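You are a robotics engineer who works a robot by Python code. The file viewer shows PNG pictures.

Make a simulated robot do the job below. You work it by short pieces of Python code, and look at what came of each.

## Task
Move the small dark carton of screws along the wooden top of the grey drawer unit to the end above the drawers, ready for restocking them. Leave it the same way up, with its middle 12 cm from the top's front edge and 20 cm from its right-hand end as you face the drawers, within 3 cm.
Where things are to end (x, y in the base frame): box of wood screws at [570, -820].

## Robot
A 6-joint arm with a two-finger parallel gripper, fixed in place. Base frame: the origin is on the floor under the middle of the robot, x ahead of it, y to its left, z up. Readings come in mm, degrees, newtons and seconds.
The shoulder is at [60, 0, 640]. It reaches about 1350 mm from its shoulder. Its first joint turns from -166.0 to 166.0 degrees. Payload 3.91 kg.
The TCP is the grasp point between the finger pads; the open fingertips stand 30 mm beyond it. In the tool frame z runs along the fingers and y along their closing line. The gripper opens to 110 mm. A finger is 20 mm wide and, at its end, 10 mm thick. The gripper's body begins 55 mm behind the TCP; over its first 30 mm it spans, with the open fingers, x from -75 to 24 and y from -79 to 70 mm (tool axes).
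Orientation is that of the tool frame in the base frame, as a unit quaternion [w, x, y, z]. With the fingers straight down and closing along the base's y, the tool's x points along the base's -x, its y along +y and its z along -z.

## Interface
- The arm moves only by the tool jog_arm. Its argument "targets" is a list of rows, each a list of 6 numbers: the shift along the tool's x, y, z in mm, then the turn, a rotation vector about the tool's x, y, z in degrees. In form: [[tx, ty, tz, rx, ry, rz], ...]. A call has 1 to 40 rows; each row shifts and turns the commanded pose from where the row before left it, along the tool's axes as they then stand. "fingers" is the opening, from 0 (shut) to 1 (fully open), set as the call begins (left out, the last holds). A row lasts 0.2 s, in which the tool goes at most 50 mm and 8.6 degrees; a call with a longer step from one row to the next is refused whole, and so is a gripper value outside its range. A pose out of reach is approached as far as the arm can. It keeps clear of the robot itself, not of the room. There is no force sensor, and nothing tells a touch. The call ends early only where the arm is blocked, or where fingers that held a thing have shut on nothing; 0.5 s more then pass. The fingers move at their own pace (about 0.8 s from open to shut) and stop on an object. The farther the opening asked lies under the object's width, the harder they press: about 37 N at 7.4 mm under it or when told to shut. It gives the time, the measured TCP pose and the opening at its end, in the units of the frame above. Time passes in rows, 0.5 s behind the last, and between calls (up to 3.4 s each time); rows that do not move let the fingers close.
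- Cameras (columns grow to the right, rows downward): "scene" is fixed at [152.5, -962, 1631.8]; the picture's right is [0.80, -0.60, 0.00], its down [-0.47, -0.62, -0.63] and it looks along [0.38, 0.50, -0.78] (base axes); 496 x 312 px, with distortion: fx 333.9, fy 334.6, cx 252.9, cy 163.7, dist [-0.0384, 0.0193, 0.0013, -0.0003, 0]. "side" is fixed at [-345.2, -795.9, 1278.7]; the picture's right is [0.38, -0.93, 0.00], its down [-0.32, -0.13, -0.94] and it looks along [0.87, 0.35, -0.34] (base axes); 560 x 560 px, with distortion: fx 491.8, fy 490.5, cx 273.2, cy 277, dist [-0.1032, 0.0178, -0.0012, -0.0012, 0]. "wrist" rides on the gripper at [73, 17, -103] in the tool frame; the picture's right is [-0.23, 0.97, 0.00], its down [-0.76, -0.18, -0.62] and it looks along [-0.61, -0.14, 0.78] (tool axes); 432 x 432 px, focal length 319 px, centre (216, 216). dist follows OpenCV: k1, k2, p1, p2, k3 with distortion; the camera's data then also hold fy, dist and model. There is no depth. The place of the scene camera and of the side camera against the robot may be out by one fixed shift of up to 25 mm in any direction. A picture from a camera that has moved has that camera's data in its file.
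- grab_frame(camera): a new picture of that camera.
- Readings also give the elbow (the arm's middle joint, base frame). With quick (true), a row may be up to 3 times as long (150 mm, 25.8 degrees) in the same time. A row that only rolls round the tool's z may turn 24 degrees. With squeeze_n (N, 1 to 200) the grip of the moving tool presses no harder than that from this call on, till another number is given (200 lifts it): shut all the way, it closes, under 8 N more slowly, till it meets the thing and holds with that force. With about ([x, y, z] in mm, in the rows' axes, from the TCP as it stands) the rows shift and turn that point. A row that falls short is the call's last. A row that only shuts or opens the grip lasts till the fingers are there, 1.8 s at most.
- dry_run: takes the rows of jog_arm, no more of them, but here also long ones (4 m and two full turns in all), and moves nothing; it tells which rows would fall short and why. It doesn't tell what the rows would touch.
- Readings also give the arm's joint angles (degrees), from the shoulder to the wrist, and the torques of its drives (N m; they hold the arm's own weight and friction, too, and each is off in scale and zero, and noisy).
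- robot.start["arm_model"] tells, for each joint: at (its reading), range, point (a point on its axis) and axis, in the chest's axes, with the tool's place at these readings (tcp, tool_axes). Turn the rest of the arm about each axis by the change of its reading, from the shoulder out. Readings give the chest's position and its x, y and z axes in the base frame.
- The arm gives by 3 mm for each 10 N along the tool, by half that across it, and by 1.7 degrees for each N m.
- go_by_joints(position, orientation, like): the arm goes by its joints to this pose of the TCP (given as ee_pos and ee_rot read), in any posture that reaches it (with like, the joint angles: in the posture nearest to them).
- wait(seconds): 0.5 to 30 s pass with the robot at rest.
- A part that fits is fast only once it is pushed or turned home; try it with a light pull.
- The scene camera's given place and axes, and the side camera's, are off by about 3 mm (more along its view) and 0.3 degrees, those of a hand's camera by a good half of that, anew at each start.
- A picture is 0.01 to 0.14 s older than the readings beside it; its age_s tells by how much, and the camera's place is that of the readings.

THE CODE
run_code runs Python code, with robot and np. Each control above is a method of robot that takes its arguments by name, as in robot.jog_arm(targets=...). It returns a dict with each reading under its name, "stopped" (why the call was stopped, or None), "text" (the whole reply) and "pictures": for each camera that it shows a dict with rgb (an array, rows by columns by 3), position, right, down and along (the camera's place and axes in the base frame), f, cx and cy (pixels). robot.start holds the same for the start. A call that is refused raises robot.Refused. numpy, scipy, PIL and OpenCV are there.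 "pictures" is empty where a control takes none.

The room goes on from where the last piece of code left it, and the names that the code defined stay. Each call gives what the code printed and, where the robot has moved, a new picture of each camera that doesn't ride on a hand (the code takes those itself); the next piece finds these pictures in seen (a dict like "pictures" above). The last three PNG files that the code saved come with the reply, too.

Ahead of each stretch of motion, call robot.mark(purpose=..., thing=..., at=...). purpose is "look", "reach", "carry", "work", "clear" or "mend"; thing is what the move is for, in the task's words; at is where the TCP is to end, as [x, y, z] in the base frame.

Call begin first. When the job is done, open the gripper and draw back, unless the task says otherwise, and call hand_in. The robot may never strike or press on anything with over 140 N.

Request:
begin()

```text
The code runs in /workdir/runs/start0.
time_s: 0.0
ee_pos: [78.2, -705.8, 1097.0]
ee_rot: [-0.001, 0.0, 1.0, 0.0]
width: 110.2
joint angles: [88.6, 11.2, 0.0, 74.0, 0.0, 94.7, -88.5]
joint torques: [-0.22, -37.13, -1.07, -23.7, -0.14, 0.25, 0.13]
elbow: [62.7, -160.4, 1210.7]
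chest position: [60.1, -1.9, 639.4]
chest axes: [[1.0, -0.0004, -0.001], [0.0004, 1.0, 0.003], [0.001, -0.003, 1.0]]
at 0 s; pictures: scene, side
```

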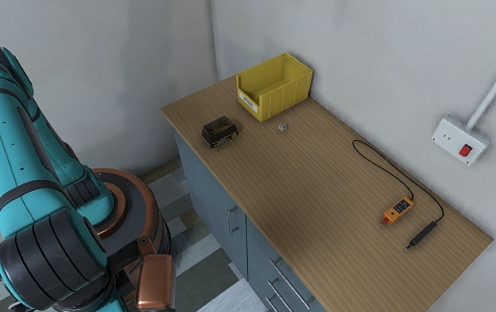

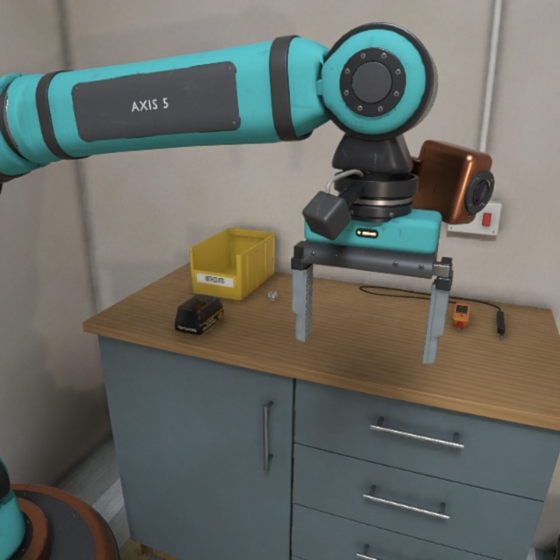

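```python
from PIL import Image
import cv2
print(robot.start.keys())
print(robot.start['arm_model'])
for k,p in robot.start['pictures'].items():
    print(k,{a:b for a,b in p.items() if a!='rgb'})
P=robot.start['pictures']
def crop(p,box,s,name):
    im=Image.fromarray(np.asarray(p['rgb']).astype(np.uint8)).crop(box)
    im=im.resize((im.width*s,im.height*s),Image.BICUBIC); im.save(name)
crop(P['scene'],(185,100,255,165),14,'a.png')
crop(P['side'],(165,280,235,345),14,'b.png')
r=robot.grab_frame(camera='wrist')
print(r['text'])
w0=r['pictures']['wrist']
print({a:b for a,b in w0.items() if a!='rgb'})
crop(w0,(0,0,432,432),2,'c.png')
```

```text
dict_keys(['stopped', 'text', 'time_s', 'ee_pos', 'ee_rot', 'width', 'joint angles', 'joint torques', 'elbow', 'chest position', 'chest axes', 'pictures', 'arm_model'])
{'at': [88.57, 11.22, 0.0, 73.98, 0.0, 94.66, -88.54], 'range': [[-164.0, 164.0], [-84.0, 118.0], [0.0, 0.0], [2.0, 147.0], [-164.0, 164.0], [-115.0, 115.0], [-172.0, 172.0]], 'point': [[-0.5, 1.5, -149.4], [-0.7, 1.9, 0.6], [0.0, -32.1, 175.1], [2.8, -157.0, 573.5], [7.0, -327.4, 634.8], [16.2, -698.0, 667.1], [16.3, -698.4, 597.1]], 'axis': [[0.001, -0.003, -1.0], [0.9997, 0.0249, 0.0009], [0.0, 0.0, 0.0], [0.9997, 0.0249, 0.0009], [0.0248, -0.9959, 0.0868], [0.9997, 0.025, 0.001], [0.0011, -0.0056, -1.0]], 'slides': [False, False, False, False, False, False, False], 'tcp': [16.4, -699.1, 462.1], 'tool_axes': [[-1.0, 0.0005, -0.0011], [0.0005, 1.0, -0.0056], [0.0011, -0.0056, -1.0]]}
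scene {'position': array([ 152.5, -962. , 1631.8]), 'right': array([ 0.7996, -0.6005,  0.    ]), 'down': array([-0.4683, -0.6236, -0.626 ]), 'along': array([ 0.3759,  0.5005, -0.7799]), 'f': 333.9, 'cx': 252.9, 'cy': 163.7, 'fy': 334.6, 'dist': array([-0.0384,  0.0193,  0.0013, -0.0003,  0.    ]), 'model': 'radial', 'age_s': 0.038}
wrist {'position': array([   6.1, -687.4, 1199.8]), 'right': array([2.288e-01, 9.734e-01, 3.000e-04]), 'down': array([ 0.7628, -0.1796,  0.6212]), 'along': array([ 0.6048, -0.1419, -0.7837]), 'f': 319.0, 'cx': 216.0, 'cy': 216.0, 'age_s': 0.041}
side {'position': array([-345.2, -795.9, 1278.7]), 'right': array([ 0.376 , -0.9266,  0.    ]), 'down': array([-0.3196, -0.1297, -0.9386]), 'along': array([ 0.8697,  0.3529, -0.345 ]), 'f': 491.8, 'cx': 273.2, 'cy': 277.0, 'fy': 490.5, 'dist': array([-0.1032,  0.0178, -0.0012, -0.0012,  0.    ]), 'model': 'radial', 'age_s': 0.04}
taken
{'position': array([   6.1, -687.4, 1199.8]), 'right': array([2.288e-01, 9.734e-01, 3.000e-04]), 'down': array([ 0.7628, -0.1796,  0.6212]), 'along': array([ 0.6048, -0.1419, -0.7837]), 'f': 319.0, 'cx': 216.0, 'cy': 216.0, 'age_s': 0.041}
at 0 s; pictures: a.png, b.png, c.png
```

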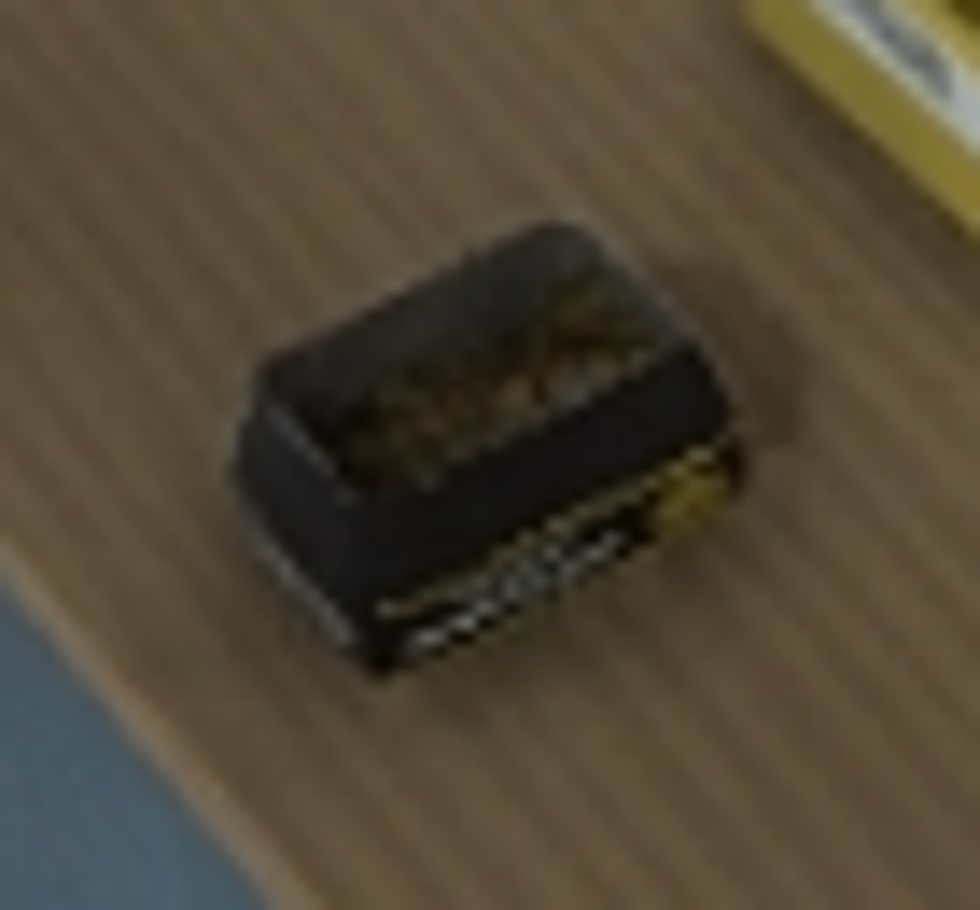

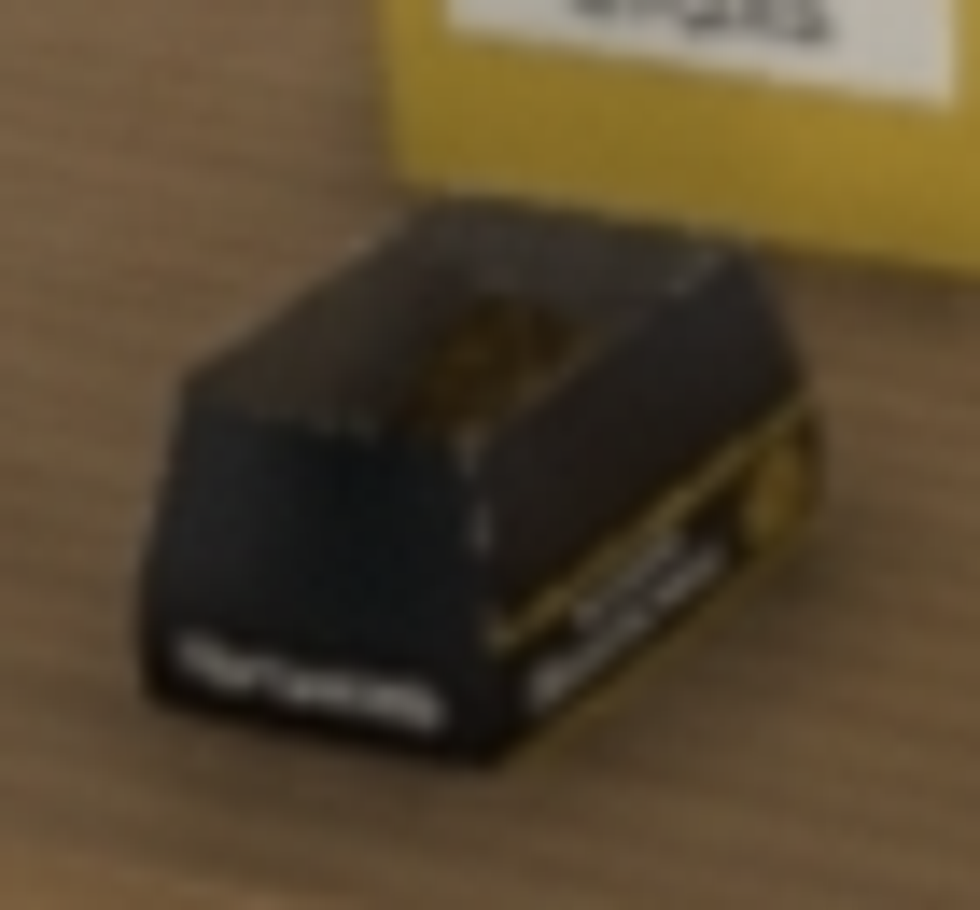

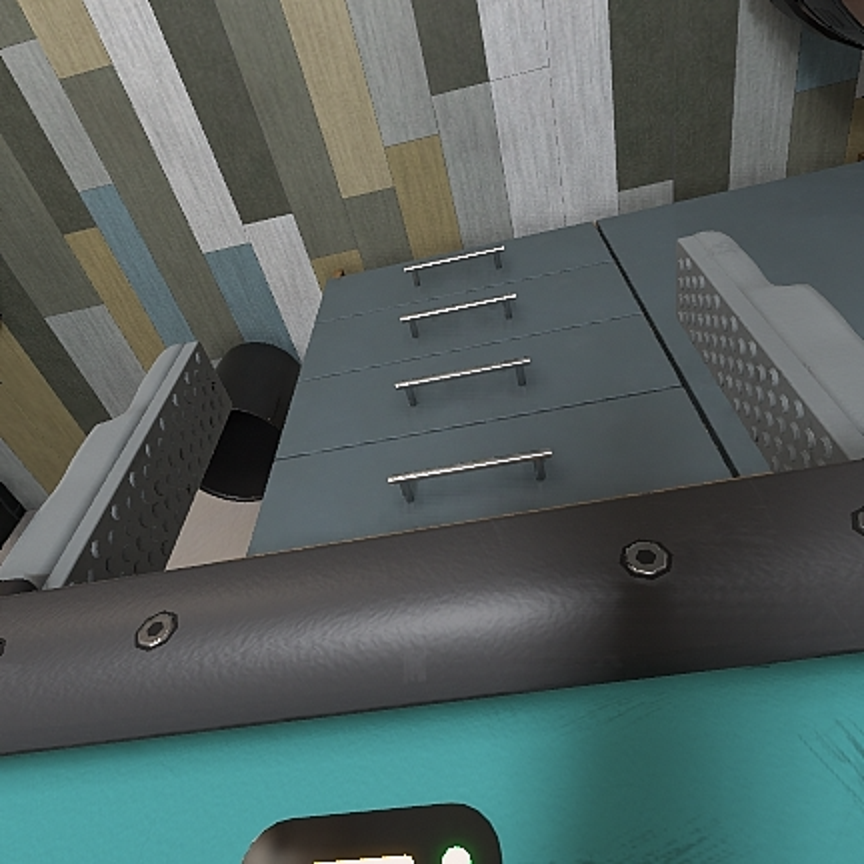

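```python
def ray(p,uv):
    K=np.array([[p['f'],0,p['cx']],[0,p.get('fy',p['f']),p['cy']],[0,0,1]])
    d=np.asarray(p.get('dist',np.zeros(5)),float)
    n=cv2.undistortPoints(np.array([[uv]],float),K,d)[0,0]
    v=n[0]*p['right']+n[1]*p['down']+p['along']
    return np.array(p['position'],float),v/np.linalg.norm(v)
def proj(p,X):
    X=np.atleast_2d(np.array(X,float))-p['position']
    c=np.stack([X@p['right'],X@p['down'],X@p['along']],1)
    K=np.array([[p['f'],0,p['cx']],[0,p.get('fy',p['f']),p['cy']],[0,0,1]])
    d=np.asarray(p.get('dist',np.zeros(5)),float)
    return cv2.projectPoints(c,np.zeros(3),np.zeros(3),K,d)[0][:,0]
def tri(*obs):
    A=np.zeros((3,3));b=np.zeros(3);R=[ray(*o) for o in obs]
    for o,v in R:
        M=np.eye(3)-np.outer(v,v);A+=M;b+=M@o
    X=np.linalg.solve(A,b)
    return X.round(1),[round(np.linalg.norm(np.cross(X-o,v)),1) for o,v in R]
def onz(p,uv,z):
    o,v=ray(p,uv);return (o+v*(z-o[2])/v[2]).round(1)
sc,sd=P['scene'],P['side']
A=lambda x,y:(185+x/14-.5,100+y/14-.5)
B=lambda x,y:(165+x/14-.5,280+y/14-.5)
for n,a,b in [('top FL',(262,372),(188,385)),('top FR',(370,505),(475,440)),('top BR',(690,340),(745,250)),('top BL',(560,215),(435,200)),('bot FR',(378,682),(490,772)),('bot BR',(748,480),(822,510)),('bot FL',(238,490),(145,700)),('mid FR',(378,612),(495,640)),('mid BR',(738,430),(812,395))]:
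    print(n,tri((sc,A(*a)),(sd,B(*b))))
print('corner',tri((sc,(161,108)),(sd,(83,323))))
crop(sc,(0,0,496,312),3,'a.png');crop(sd,(0,180,560,560),3,'b.png')
```

```text
top FL (array([ 497.1, -226.8,  842.1]), [np.float64(0.1), np.float64(0.1)])
top FR (array([ 493.7, -280.8,  843.4]), [np.float64(0.2), np.float64(0.2)])
top BR (array([ 586.1, -278.1,  839.6]), [np.float64(0.5), np.float64(0.5)])
top BL (array([ 586.3, -219.9,  838.5]), [np.float64(1.0), np.float64(1.0)])
bot FR (array([ 487.3, -284.1,  789.3]), [np.float64(0.2), np.float64(0.2)])
bot BR (array([ 597.2, -284.1,  788.6]), [np.float64(1.1), np.float64(1.1)])
bot FL (array([ 493.9, -212.9,  787.9]), [np.float64(3.4), np.float64(3.4)])
mid FR (array([ 490.4, -284. ,  811.3]), [np.float64(0.4), np.float64(0.4)])
mid BR (array([ 593.1, -286.1,  811.5]), [np.float64(0.2), np.float64(0.2)])
corner (array([446.5,  10.1, 780.9]), [np.float64(0.5), np.float64(0.5)])
at 0 s; pictures: a.png, b.png
```

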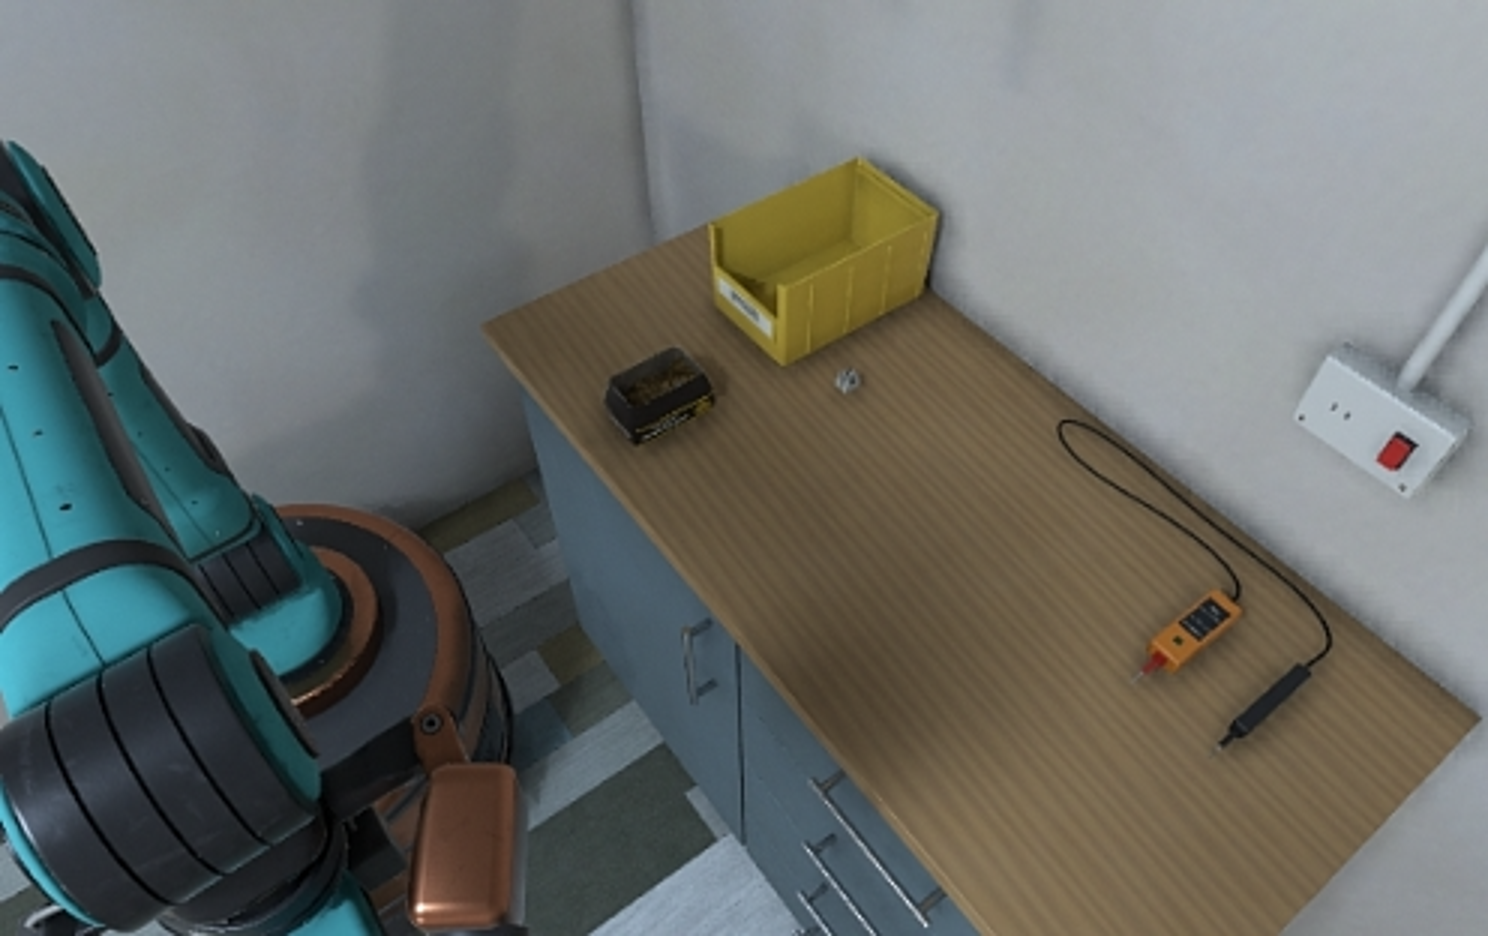

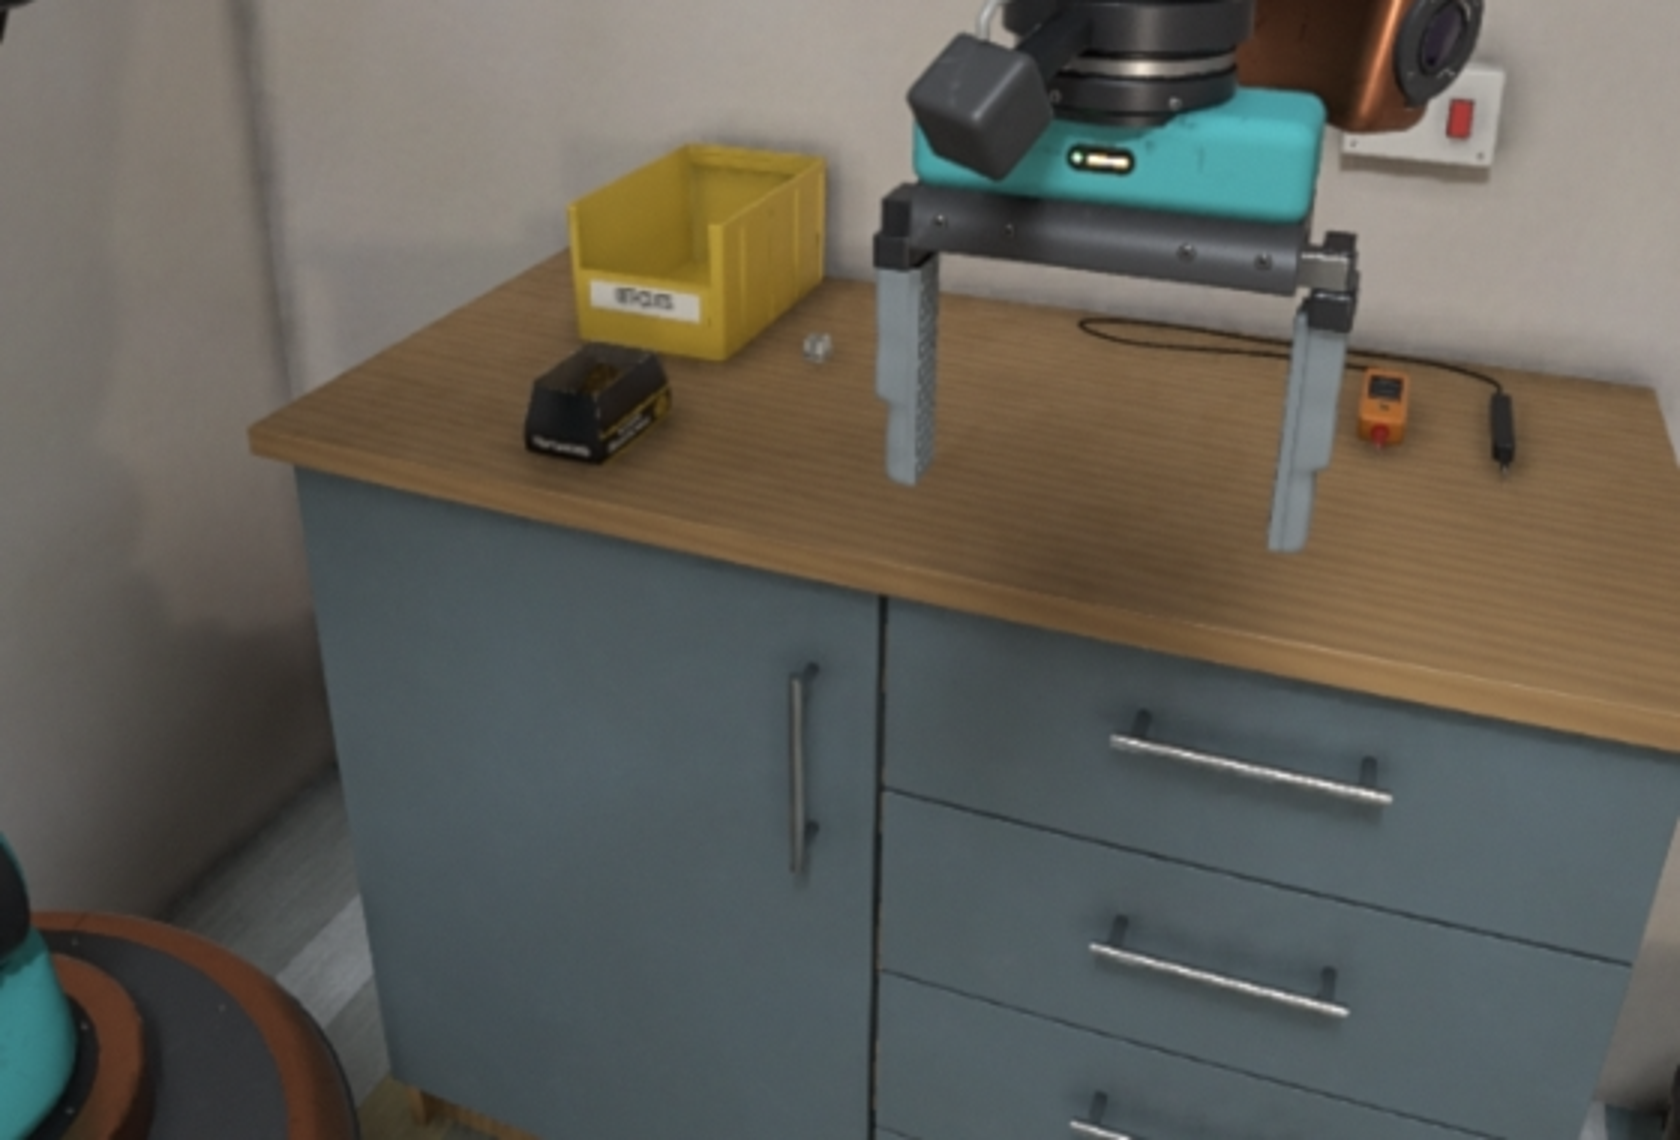

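```python
S=lambda x,y:(x/3-.5,y/3-.5)
D=lambda x,y:(x/3-.5,180+y/3-.5)
W=lambda x,y:(x/2-.5,y/2-.5)
for n,s,d,w in [('h1L',(810,779),(1112,741),(551,454)),('h1R',(927,924),(1391,799),(388,481)),('h2L',(802,842),(1091,946),(530,361))]:
    X,e=tri((sc,S(*s)),(sd,D(*d)))
    o,v=ray(w0,W(*w)); 
    print(n,X,e,'offset to wrist ray',(o+v*((X-o)@v)-X).round(1), v.round(2))
print('fingertips proj',(proj(sd,[[68.2,-705.8+55,1067],[68.2,-705.8+65,1067],[88.2,-705.8+55,1067],[68.2,-705.8-55,1067],[68.2,-705.8-65,1067]])+.5-[0,180])*3)
print('back right corner',tri((sc,S(1481,717)),(sd,D(1655,387))))
print('FL corner',tri((sc,S(482,325)),(sd,D(249,429))))
for uv in [(482,325),(700,583),(990,934),(1283,934),(1481,717)]: print(onz(sc,S(*uv),785))
print('bin', tri((sc,S(785,365)),(sd,D(724,361))),tri((sc,S(783,287)),(sd,D(720,225))),tri((sc,S(711,225)),(sd,D(571,207))))
print('tester',tri((sc,S(1135,682)),(sd,D(1380,452))),tri((sc,S(1213,755)),(sd,D(1503,478))))
crop(sd,(280,230,460,380),6,'a.png')
```

```text
h1L [ 426.4 -679.   699.5] [np.float64(1.1), np.float64(1.1)] offset to wrist ray [11.2 12.3 10.4] [ 0.66  0.03 -0.75]
h1R [ 424.1 -847.8  703.1] [np.float64(1.1), np.float64(1.1)] offset to wrist ray [11.6 11.4  6.7] [ 0.64 -0.22 -0.73]
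h2L [ 423.3 -679.3  531.6] [np.float64(1.1), np.float64(1.1)] offset to wrist ray [11.1 12.3  7.6] [ 0.54  0.03 -0.84]
fingertips proj [[ 884.9914731   437.52581643]
 [ 856.52994967  432.60428986]
 [ 904.89439346  413.77616869]
 [1224.12719066  495.25840763]
 [1257.29651069  500.81383379]]
back right corner (array([  932.3, -1034.3,   791. ]), [np.float64(0.4), np.float64(0.4)])
FL corner (array([443.3,   8.5, 784.2]), [np.float64(0.1), np.float64(0.1)])
[443.    7.4 785. ]
[ 441.8 -475.5  785. ]
[ 435.7 -893.4  785. ]
[  624.9 -1037.7   785. ]
[  937.8 -1035.3   785. ]
bin (array([ 700.5, -282. ,  789. ]), [np.float64(0.0), np.float64(0.0)]) (array([ 692.7, -285. ,  913.9]), [np.float64(0.4), np.float64(0.4)]) (array([ 695.4, -142.4,  912.1]), [np.float64(0.3), np.float64(0.3)])
tester (array([ 696.4, -816.7,  801.2]), [np.float64(0.9), np.float64(0.9)]) (array([ 700.8, -905.1,  793.4]), [np.float64(1.6), np.float64(1.6)])
at 0 s; pictures: a.png
```

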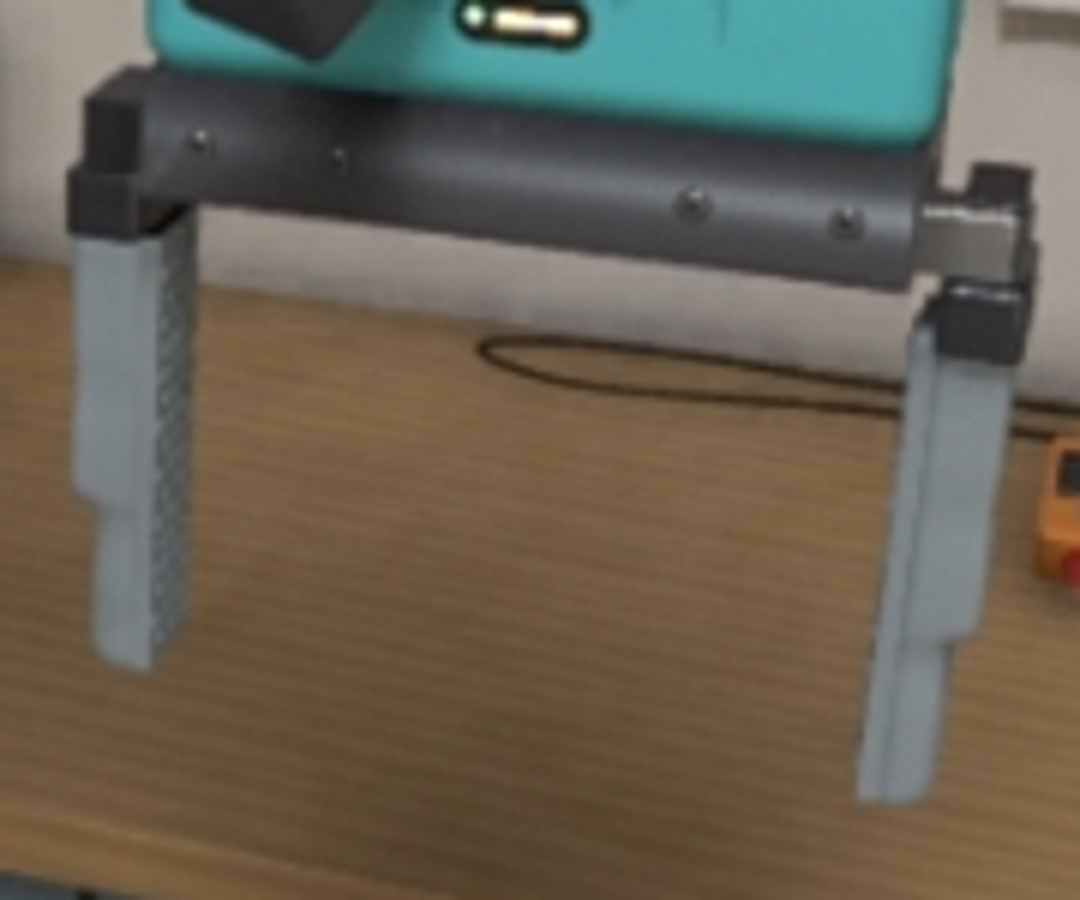

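```python
from scipy.spatial.transform import Rotation as Rot, Slerp
E=lambda x,y:(280+x/6-.5,230+y/6-.5)
Am=np.zeros((3,3));bm=np.zeros(3)
for X,uv in [((68.2,-650.7,1067),(150,670)),((68.2,-760.9,1067),(859,803))]:
    o,v=ray(sd,E(*uv));M=np.eye(3)-np.outer(v,v);Am+=M;bm+=M@(np.array(X)-o);print(M@(np.array(X)-o))
for n,s,d,w in [('h1L',(810,779),(1112,741),(551,454)),('h1R',(927,924),(1391,799),(388,481)),('h2L',(802,842),(1091,946),(530,361))]:
    X,e=tri((sc,S(*s)),(sd,D(*d)));o,v=ray(w0,W(*w));M=np.eye(3)-np.outer(v,v);Am+=M;bm+=M@(o-X)
shift=np.linalg.solve(Am,bm);print(shift)
def q2R(q): return Rot.from_quat([q[1],q[2],q[3],q[0]])
Rdown=q2R([0,0,1,0])
def rows_from(p0,R0,poses):
    out=[]
    for p,R in poses:
        out.append([*R0.inv().apply(np.array(p)-p0),*(R0.inv()*R).as_rotvec(degrees=True)])
        p0,R0=np.array(p,float),R
    return [[float(x) for x in r] for r in out]
def path(ctrl,R0,R1,n):
    ctrl=np.array(ctrl,float)
    t=np.linspace(0,1,400)[:,None,None]
    c=np.broadcast_to(ctrl,(400,)+ctrl.shape)
    while c.shape[1]>1: c=c[:,:-1]*(1-t)+c[:,1:]*t
    c=c[:,0];L=np.r_[0,np.cumsum(np.linalg.norm(np.diff(c,axis=0),axis=1))]
    u=np.arange(1,n+1)/n; s=(1-np.cos(np.pi*u))/2
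    sl=Slerp([0,1],Rot.concatenate([R0,R1]))
    return [(np.array([np.interp(x*L[-1],L,c[:,k]) for k in range(3)]),sl(min(x,1))) for x in s]
p0=np.array(robot.start['ee_pos']);R0=q2R(robot.start['ee_rot'])
box=np.array([541,-250,787])+shift
print(box)
pre=np.array([box[0],box[1],box[2]+140])
ps=path([p0,[400,-450,1097],[pre[0],pre[1],1080],pre],R0,Rdown,26)
rows=rows_from(p0,R0,ps)
print(max(np.linalg.norm(r[:3]) for r in rows))
print(robot.dry_run(targets=rows+[[0,0,100,0,0,0],[0,0,-80,0,0,0],[-15,-580,0,0,0,0],[0,0,80,0,0,0]])['text'])
```

```text
[ 3.54048952 12.0415953  13.56007253]
[ 6.43465116 15.72514763 13.00286051]
[ 8.24874277 13.28659789 11.77744323]
[ 549.24874277 -236.71340211  798.77744323]
44.0486861520021
every row is in reach
at 0 s; pictures: scene, side
```

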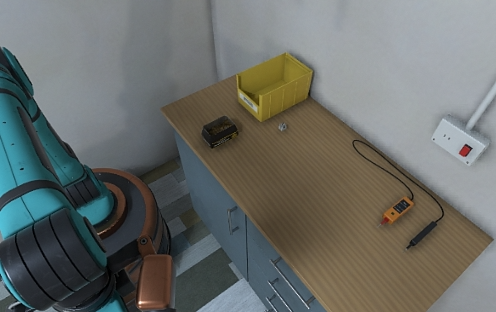

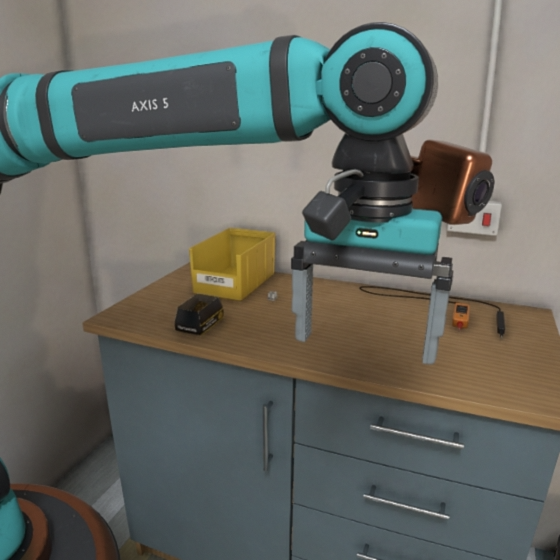

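```python
print('copper housing',[onz(sc,S(*uv),1240)+shift-p0 for uv in [(515,770),(520,925),(415,925)]])
robot.mark(purpose='reach',thing='small dark carton of screws',at=[549,-237,834])
r=robot.jog_arm(targets=rows,fingers=1)
print(r['text'])
g=robot.grab_frame(camera='wrist');w1=g['pictures']['wrist']
print({a:b for a,b in w1.items() if a!='rgb'})
crop(w1,(0,0,432,432),3,'c.png')
```

```text
copper housing [array([102.94874277, -47.71340211, 154.77744323]), array([  75.04874277, -103.11340211,  154.77744323]), array([ 43.34874277, -79.51340211, 154.77744323])]
time_s: 6.3
ee_pos: [550.6, -236.0, 940.0]
ee_rot: [-0.001, 0.0, 1.0, 0.001]
width: 110.2
joint angles: [25.8, -4.5, 0.0, 108.5, 0.0, 76.0, -25.7]
joint torques: [0.06, -21.99, -2.04, -24.26, -0.03, 0.2, 0.19]
elbow: [60.3, 0.3, 1234.8]
joints allow a turn about the tool's z of: [190.0, -140.0]
chest position: [60.9, 0.4, 639.5]
chest axes: [[1.0, 0.0, -0.0024], [0.0, 1.0, 0.0007], [0.0024, -0.0007, 1.0]]
{'position': array([ 478.5, -218.3, 1043.9]), 'right': array([2.277e-01, 9.737e-01, 4.000e-04]), 'down': array([ 0.7629, -0.1786,  0.6213]), 'along': array([ 0.605 , -0.1412, -0.7835]), 'f': 319.0, 'cx': 216.0, 'cy': 216.0, 'age_s': 0.043}
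at 6 s; pictures: scene, side, c.png
```

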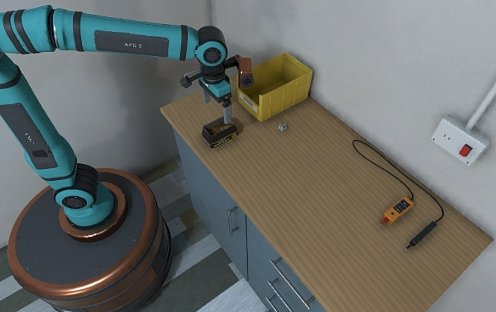

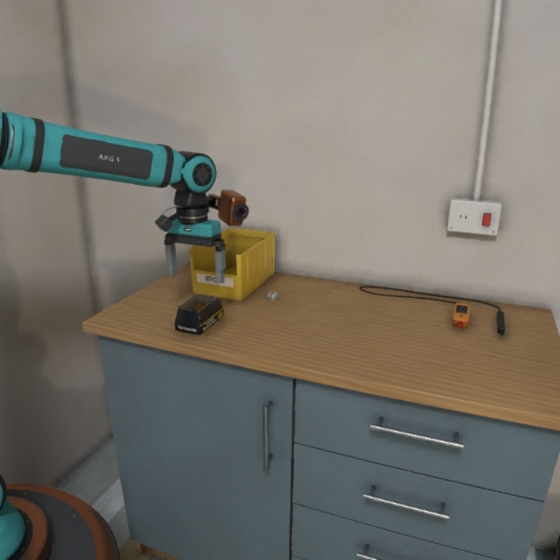

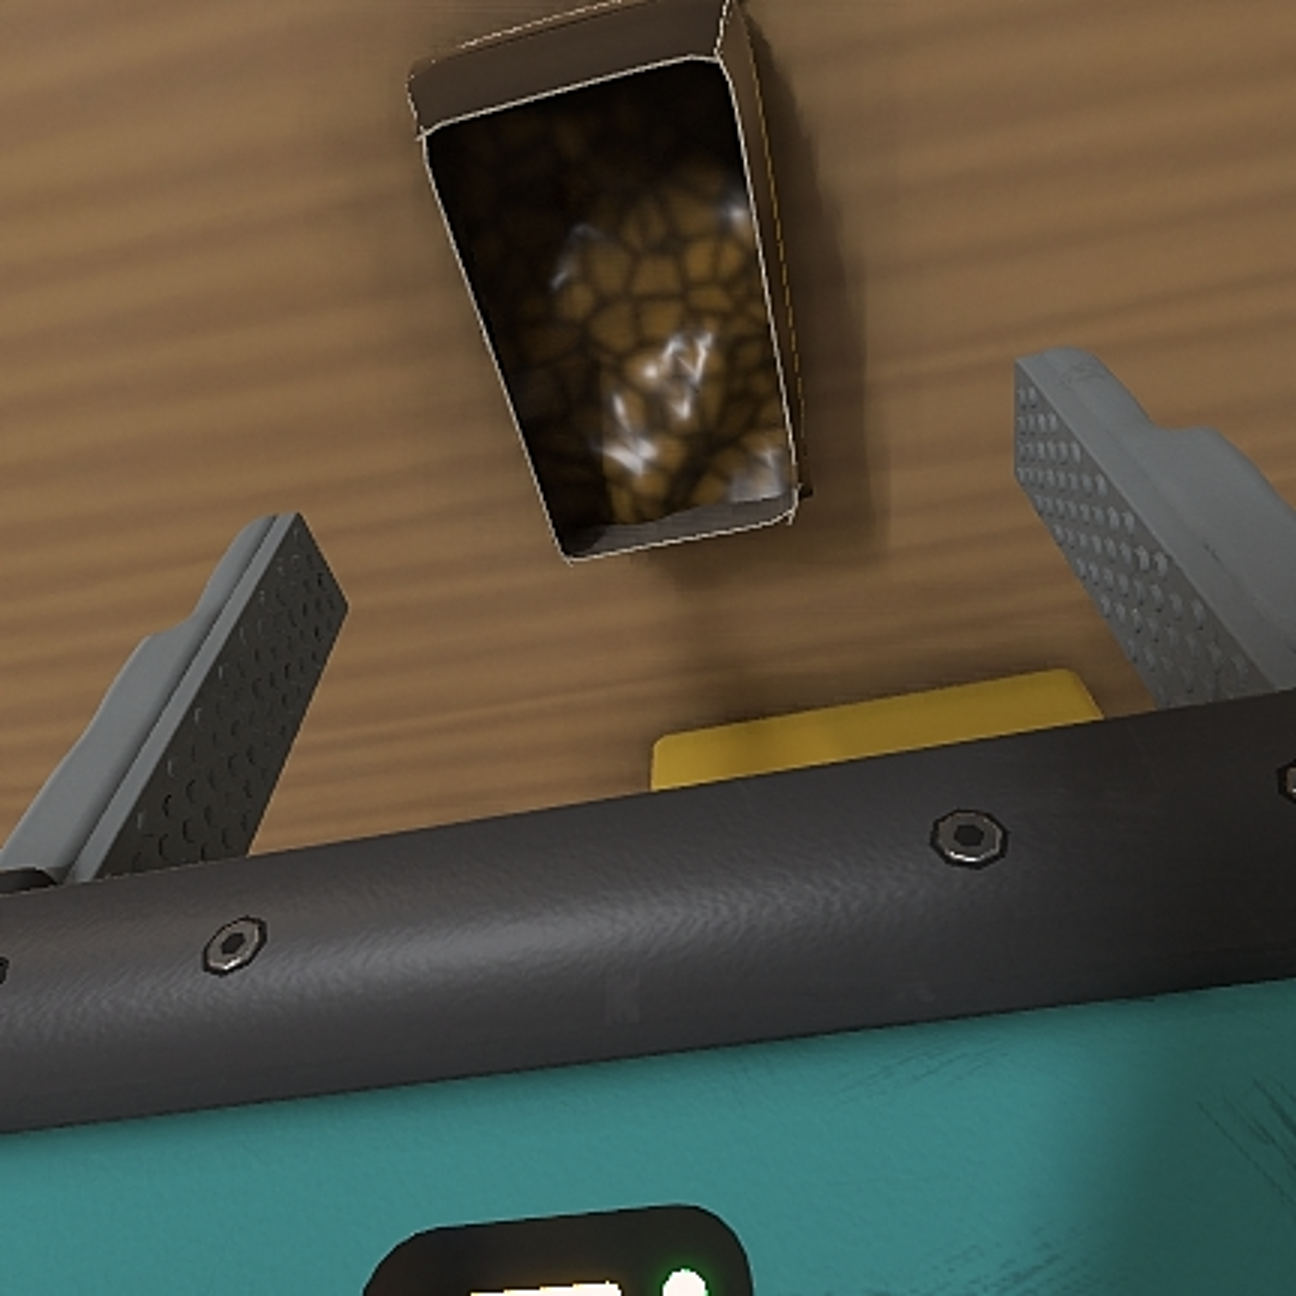

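```python
scs=dict(sc,position=sc['position']+shift);sds=dict(sd,position=sd['position']+shift)
T={}
for n,a,b,w in [('FL',(262,372),(188,385),(722,53)),('FR',(370,505),(475,440),(421,133)),('BR',(690,340),(745,250),(568,562)),('BL',(560,215),(435,200),(798,516))]:
    T[n]=onz(w1,S(*w),853)
    print(n,T[n],tri((scs,A(*a)),(sds,B(*b)),(w1,S(*w))))
for a,b in [('FL','BL'),('FR','BR'),('FR','FL'),('BR','BL')]:
    d=T[b]-T[a];print(a,b,np.linalg.norm(d),np.degrees(np.arctan2(d[1],d[0])))
print(np.mean(list(T.values()),0))
print('mid',[onz(w1,S(*w),823) for w in [(408,75),(742,5),(808,490),(600,5)]])
print('bin',tri((scs,S(785,365)),(sds,D(724,361)),(w1,S(652,738))))
print('ft',proj(sds,[[540.6,-181,910],[540.6,-291,910]]))
crop(seen['side'],(150,170,290,340),7,'a.png');crop(seen['scene'],(170,40,290,160),8,'b.png')
```

```text
FL [ 502.4 -211.1  853. ] (array([ 504.3, -212.7,  853.8]), [np.float64(1.4), np.float64(1.2), np.float64(2.5)])
FR [ 502.2 -265.6  853. ] (array([ 502.6, -266.2,  854.1]), [np.float64(0.2), np.float64(1.0), np.float64(0.9)])
BR [ 595.7 -265.5  853. ] (array([ 594.8, -265.1,  851.9]), [np.float64(0.9), np.float64(0.9), np.float64(1.4)])
BL [ 595.6 -210.7  853. ] (array([ 593.7, -209.1,  852.4]), [np.float64(0.6), np.float64(2.5), np.float64(2.5)])
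FL BL 93.20085836514602 0.2459031232707036
FR BR 93.5000534759206 0.061278885205130584
FR FL 54.50036697124161 89.78974120250754
BR BL 54.800091240799965 90.10455422612353
[ 548.975 -238.225  853.   ]
mid [array([ 495.6, -271.7,  823. ]), array([ 499.3, -204.8,  823. ]), array([ 606.9, -205.9,  823. ]), array([ 493.1, -231.4,  823. ])]
bin (array([ 706.5, -270.1,  801.5]), [np.float64(1.5), np.float64(0.3), np.float64(1.7)])
ft [[172.47430695 276.36654693]
 [215.43498855 282.90426756]]
at 6 s; pictures: a.png, b.png
```

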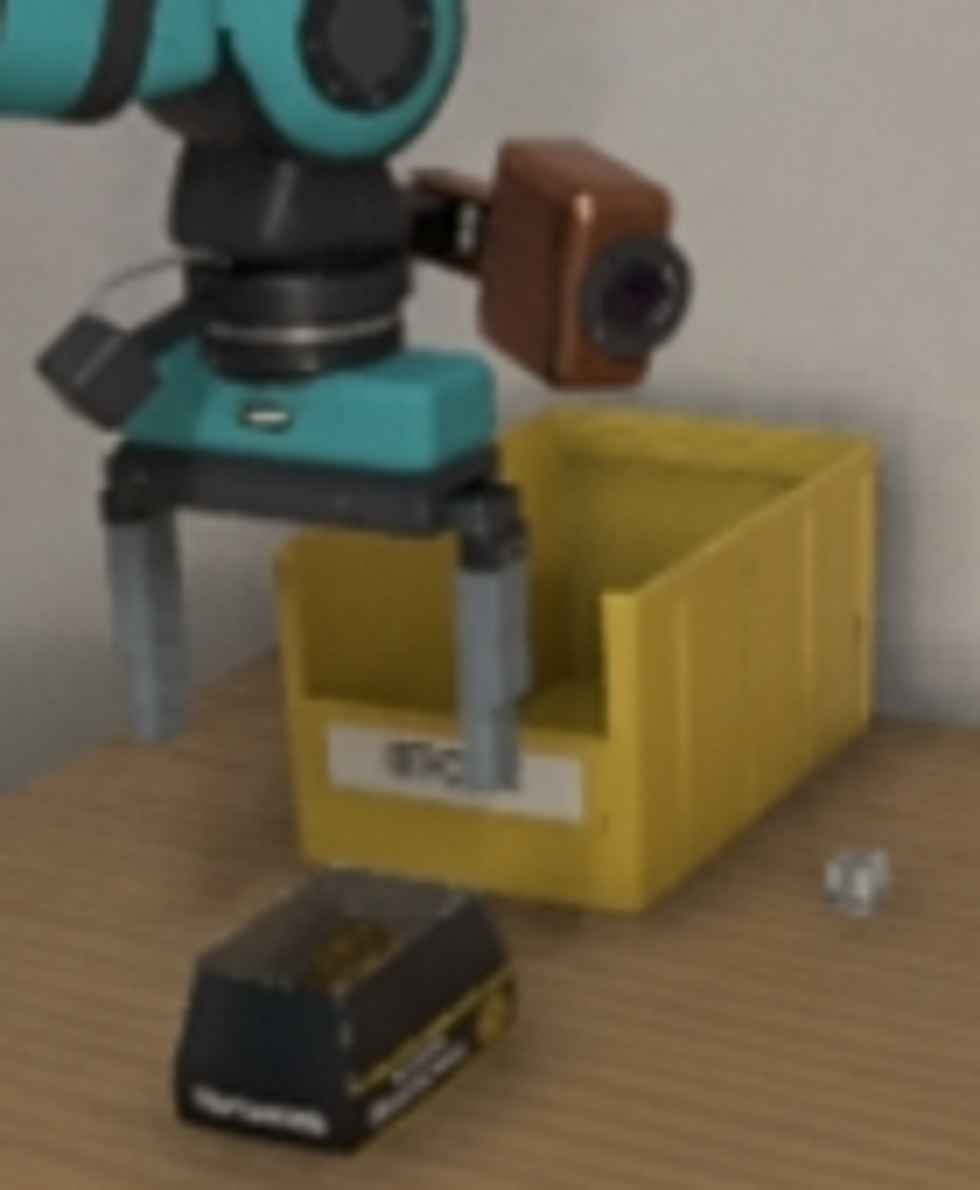

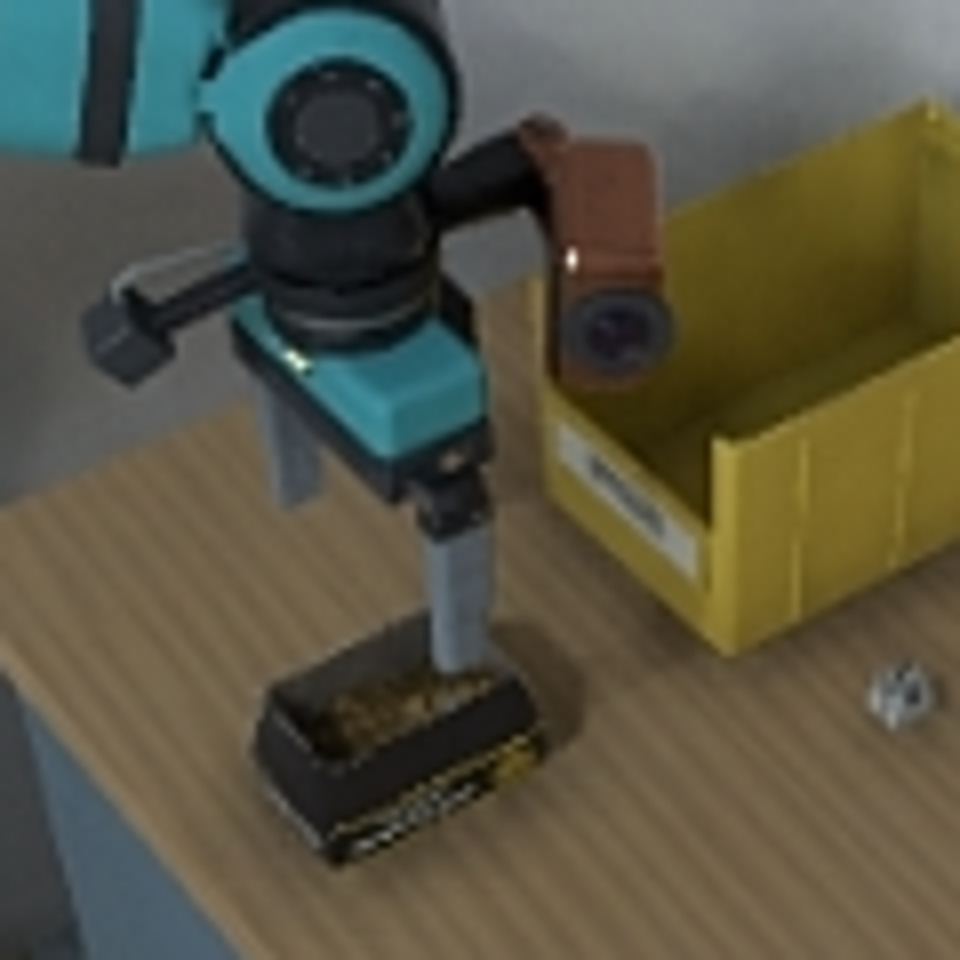

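```python
p1=np.array(r['ee_pos'])
gp=np.array([549.5,-238.2,836])
rows=rows_from(p1,Rdown,path([p1,[gp[0],gp[1],910],gp],Rdown,Rdown,7))
robot.mark(purpose='reach',thing='small dark carton of screws',at=gp.tolist())
r=robot.jog_arm(targets=rows);print(r['text'])
if r['stopped'] is None and np.linalg.norm(np.array(r['ee_pos'])-gp)<4:
    r=robot.jog_arm(targets=[[0]*6],fingers=0,squeeze_n=24);print(r['text'])
w2=robot.grab_frame(camera='wrist')['pictures']['wrist']
crop(w2,(0,0,432,432),2,'c.png')
crop(robot.grab_frame(camera='side')['pictures']['side'],(150,240,260,350),9,'a.png')
```

```text
time_s: 8.4
ee_pos: [548.3, -234.0, 854.3]
ee_rot: [-0.001, 0.0, 1.0, 0.006]
width: 110.2
joint angles: [26.0, -2.6, 0.0, 115.8, 0.7, 67.1, -26.2]
joint torques: [1.96, -21.17, -0.56, -22.9, -0.78, -0.34, 0.24]
elbow: [75.8, -10.1, 1233.7]
joints allow a turn about the tool's z of: [190.0, -140.0]
chest position: [60.8, 0.7, 639.5]
chest axes: [[1.0, 0.0, -0.0024], [0.0, 1.0, 0.0003], [0.0024, -0.0003, 1.0]]
stopped in row 7: the arm was blocked; the commanded pose is now the measured one
at 8 s; pictures: scene, side, c.png, a.png
```

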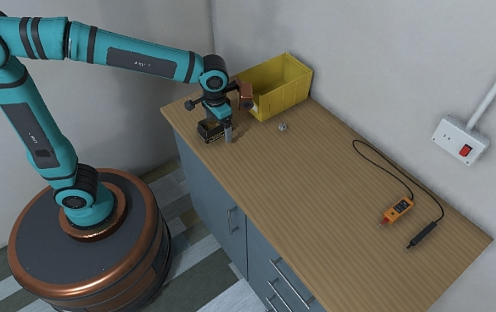

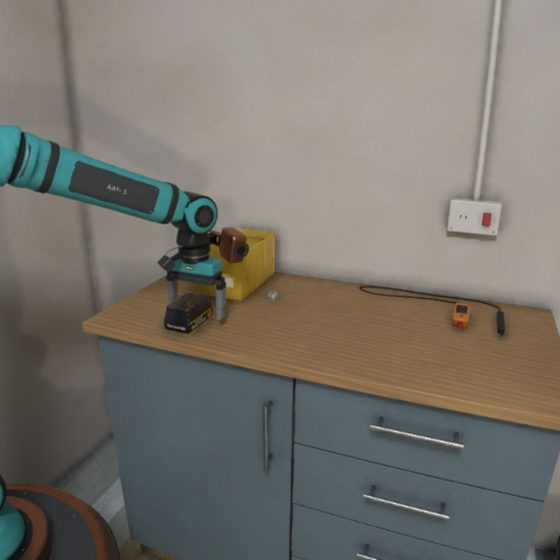

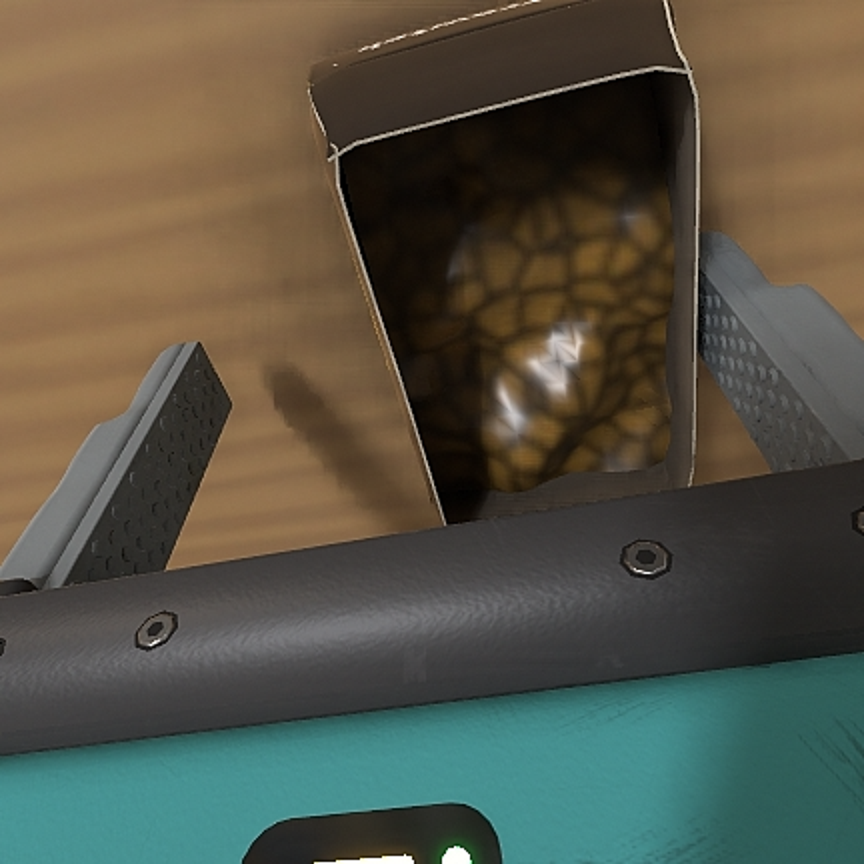

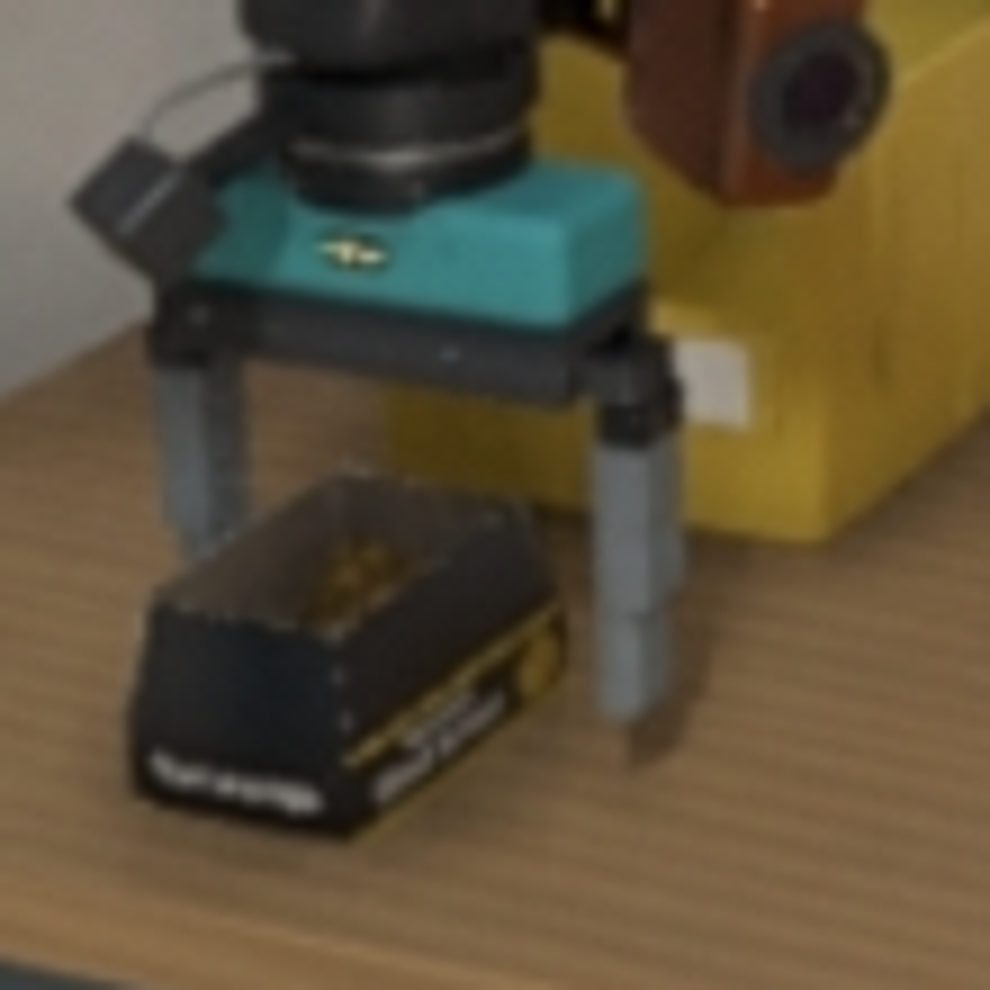

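```python
print({a:b for a,b in w2.items() if a!='rgb'})
for n,w in [('FL',(689,69)),('FR',(334,152)),('R edge',(443,522)),('L edge',(694,470)),('L edge',(697,110))]:
    print(n,onz(w2,W(*w),853))
print('mid',[onz(w2,W(*w),823) for w in [(311,80),(665,2),(378,330)]])
F=lambda x,y:(150+x/9-.5,240+y/9-.5)
for n,b,z in [('FL',(157,597),853),('FR',(335,635),853),('BR',(522,505),853),('BL',(345,470),853),('botFR',(350,842),800),('botFL',(133,797),800),('botBR',(570,672),800)]:
    print(n,onz(sds,F(*b),z))
print(tri((sds,F(335,635)),(w2,W(334,152))),tri((sds,F(157,597)),(w2,W(689,69))))
crop(seen['scene'],(170,50,290,170),8,'b.png')
d=np.abs(seen['scene']['rgb'].astype(int)-sc['rgb'].astype(int)).clip(0,64)*3
Image.fromarray(d.astype(np.uint8)).resize((992,624)).save('a.png')
```

```text
{'position': array([ 475.4, -218.2,  958.6]), 'right': array([0.2246, 0.9744, 0.0107]), 'down': array([ 0.7638, -0.1828,  0.619 ]), 'along': array([ 0.6051, -0.1308, -0.7853]), 'f': 319.0, 'cx': 216.0, 'cy': 216.0, 'age_s': 0.036}
FL [ 499.6 -184.3  853. ]
FR [ 498.7 -238.3  853. ]
R edge [ 583.5 -239.5  853. ]
L edge [ 580.5 -181.7  853. ]
L edge [ 505.4 -183.   853. ]
mid [array([ 492.1, -244.1,  823. ]), array([ 494.7, -179. ,  823. ]), array([ 546.2, -246.6,  823. ])]
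FL [ 503.3 -185.8  853. ]
FR [ 500.2 -239.   853. ]
BR [ 590.7 -240.3  853. ]
BL [ 594.3 -184.6  853. ]
botFR [ 494.9 -242.7  800. ]
botFL [ 495.5 -178.9  800. ]
botBR [ 604.7 -244.2  800. ]
(array([ 499.2, -238.9,  853.1]), [np.float64(0.8), np.float64(0.8)]) (array([ 500. , -186.2,  854.5]), [np.float64(1.6), np.float64(1.6)])
at 8 s; pictures: b.png, a.png
```

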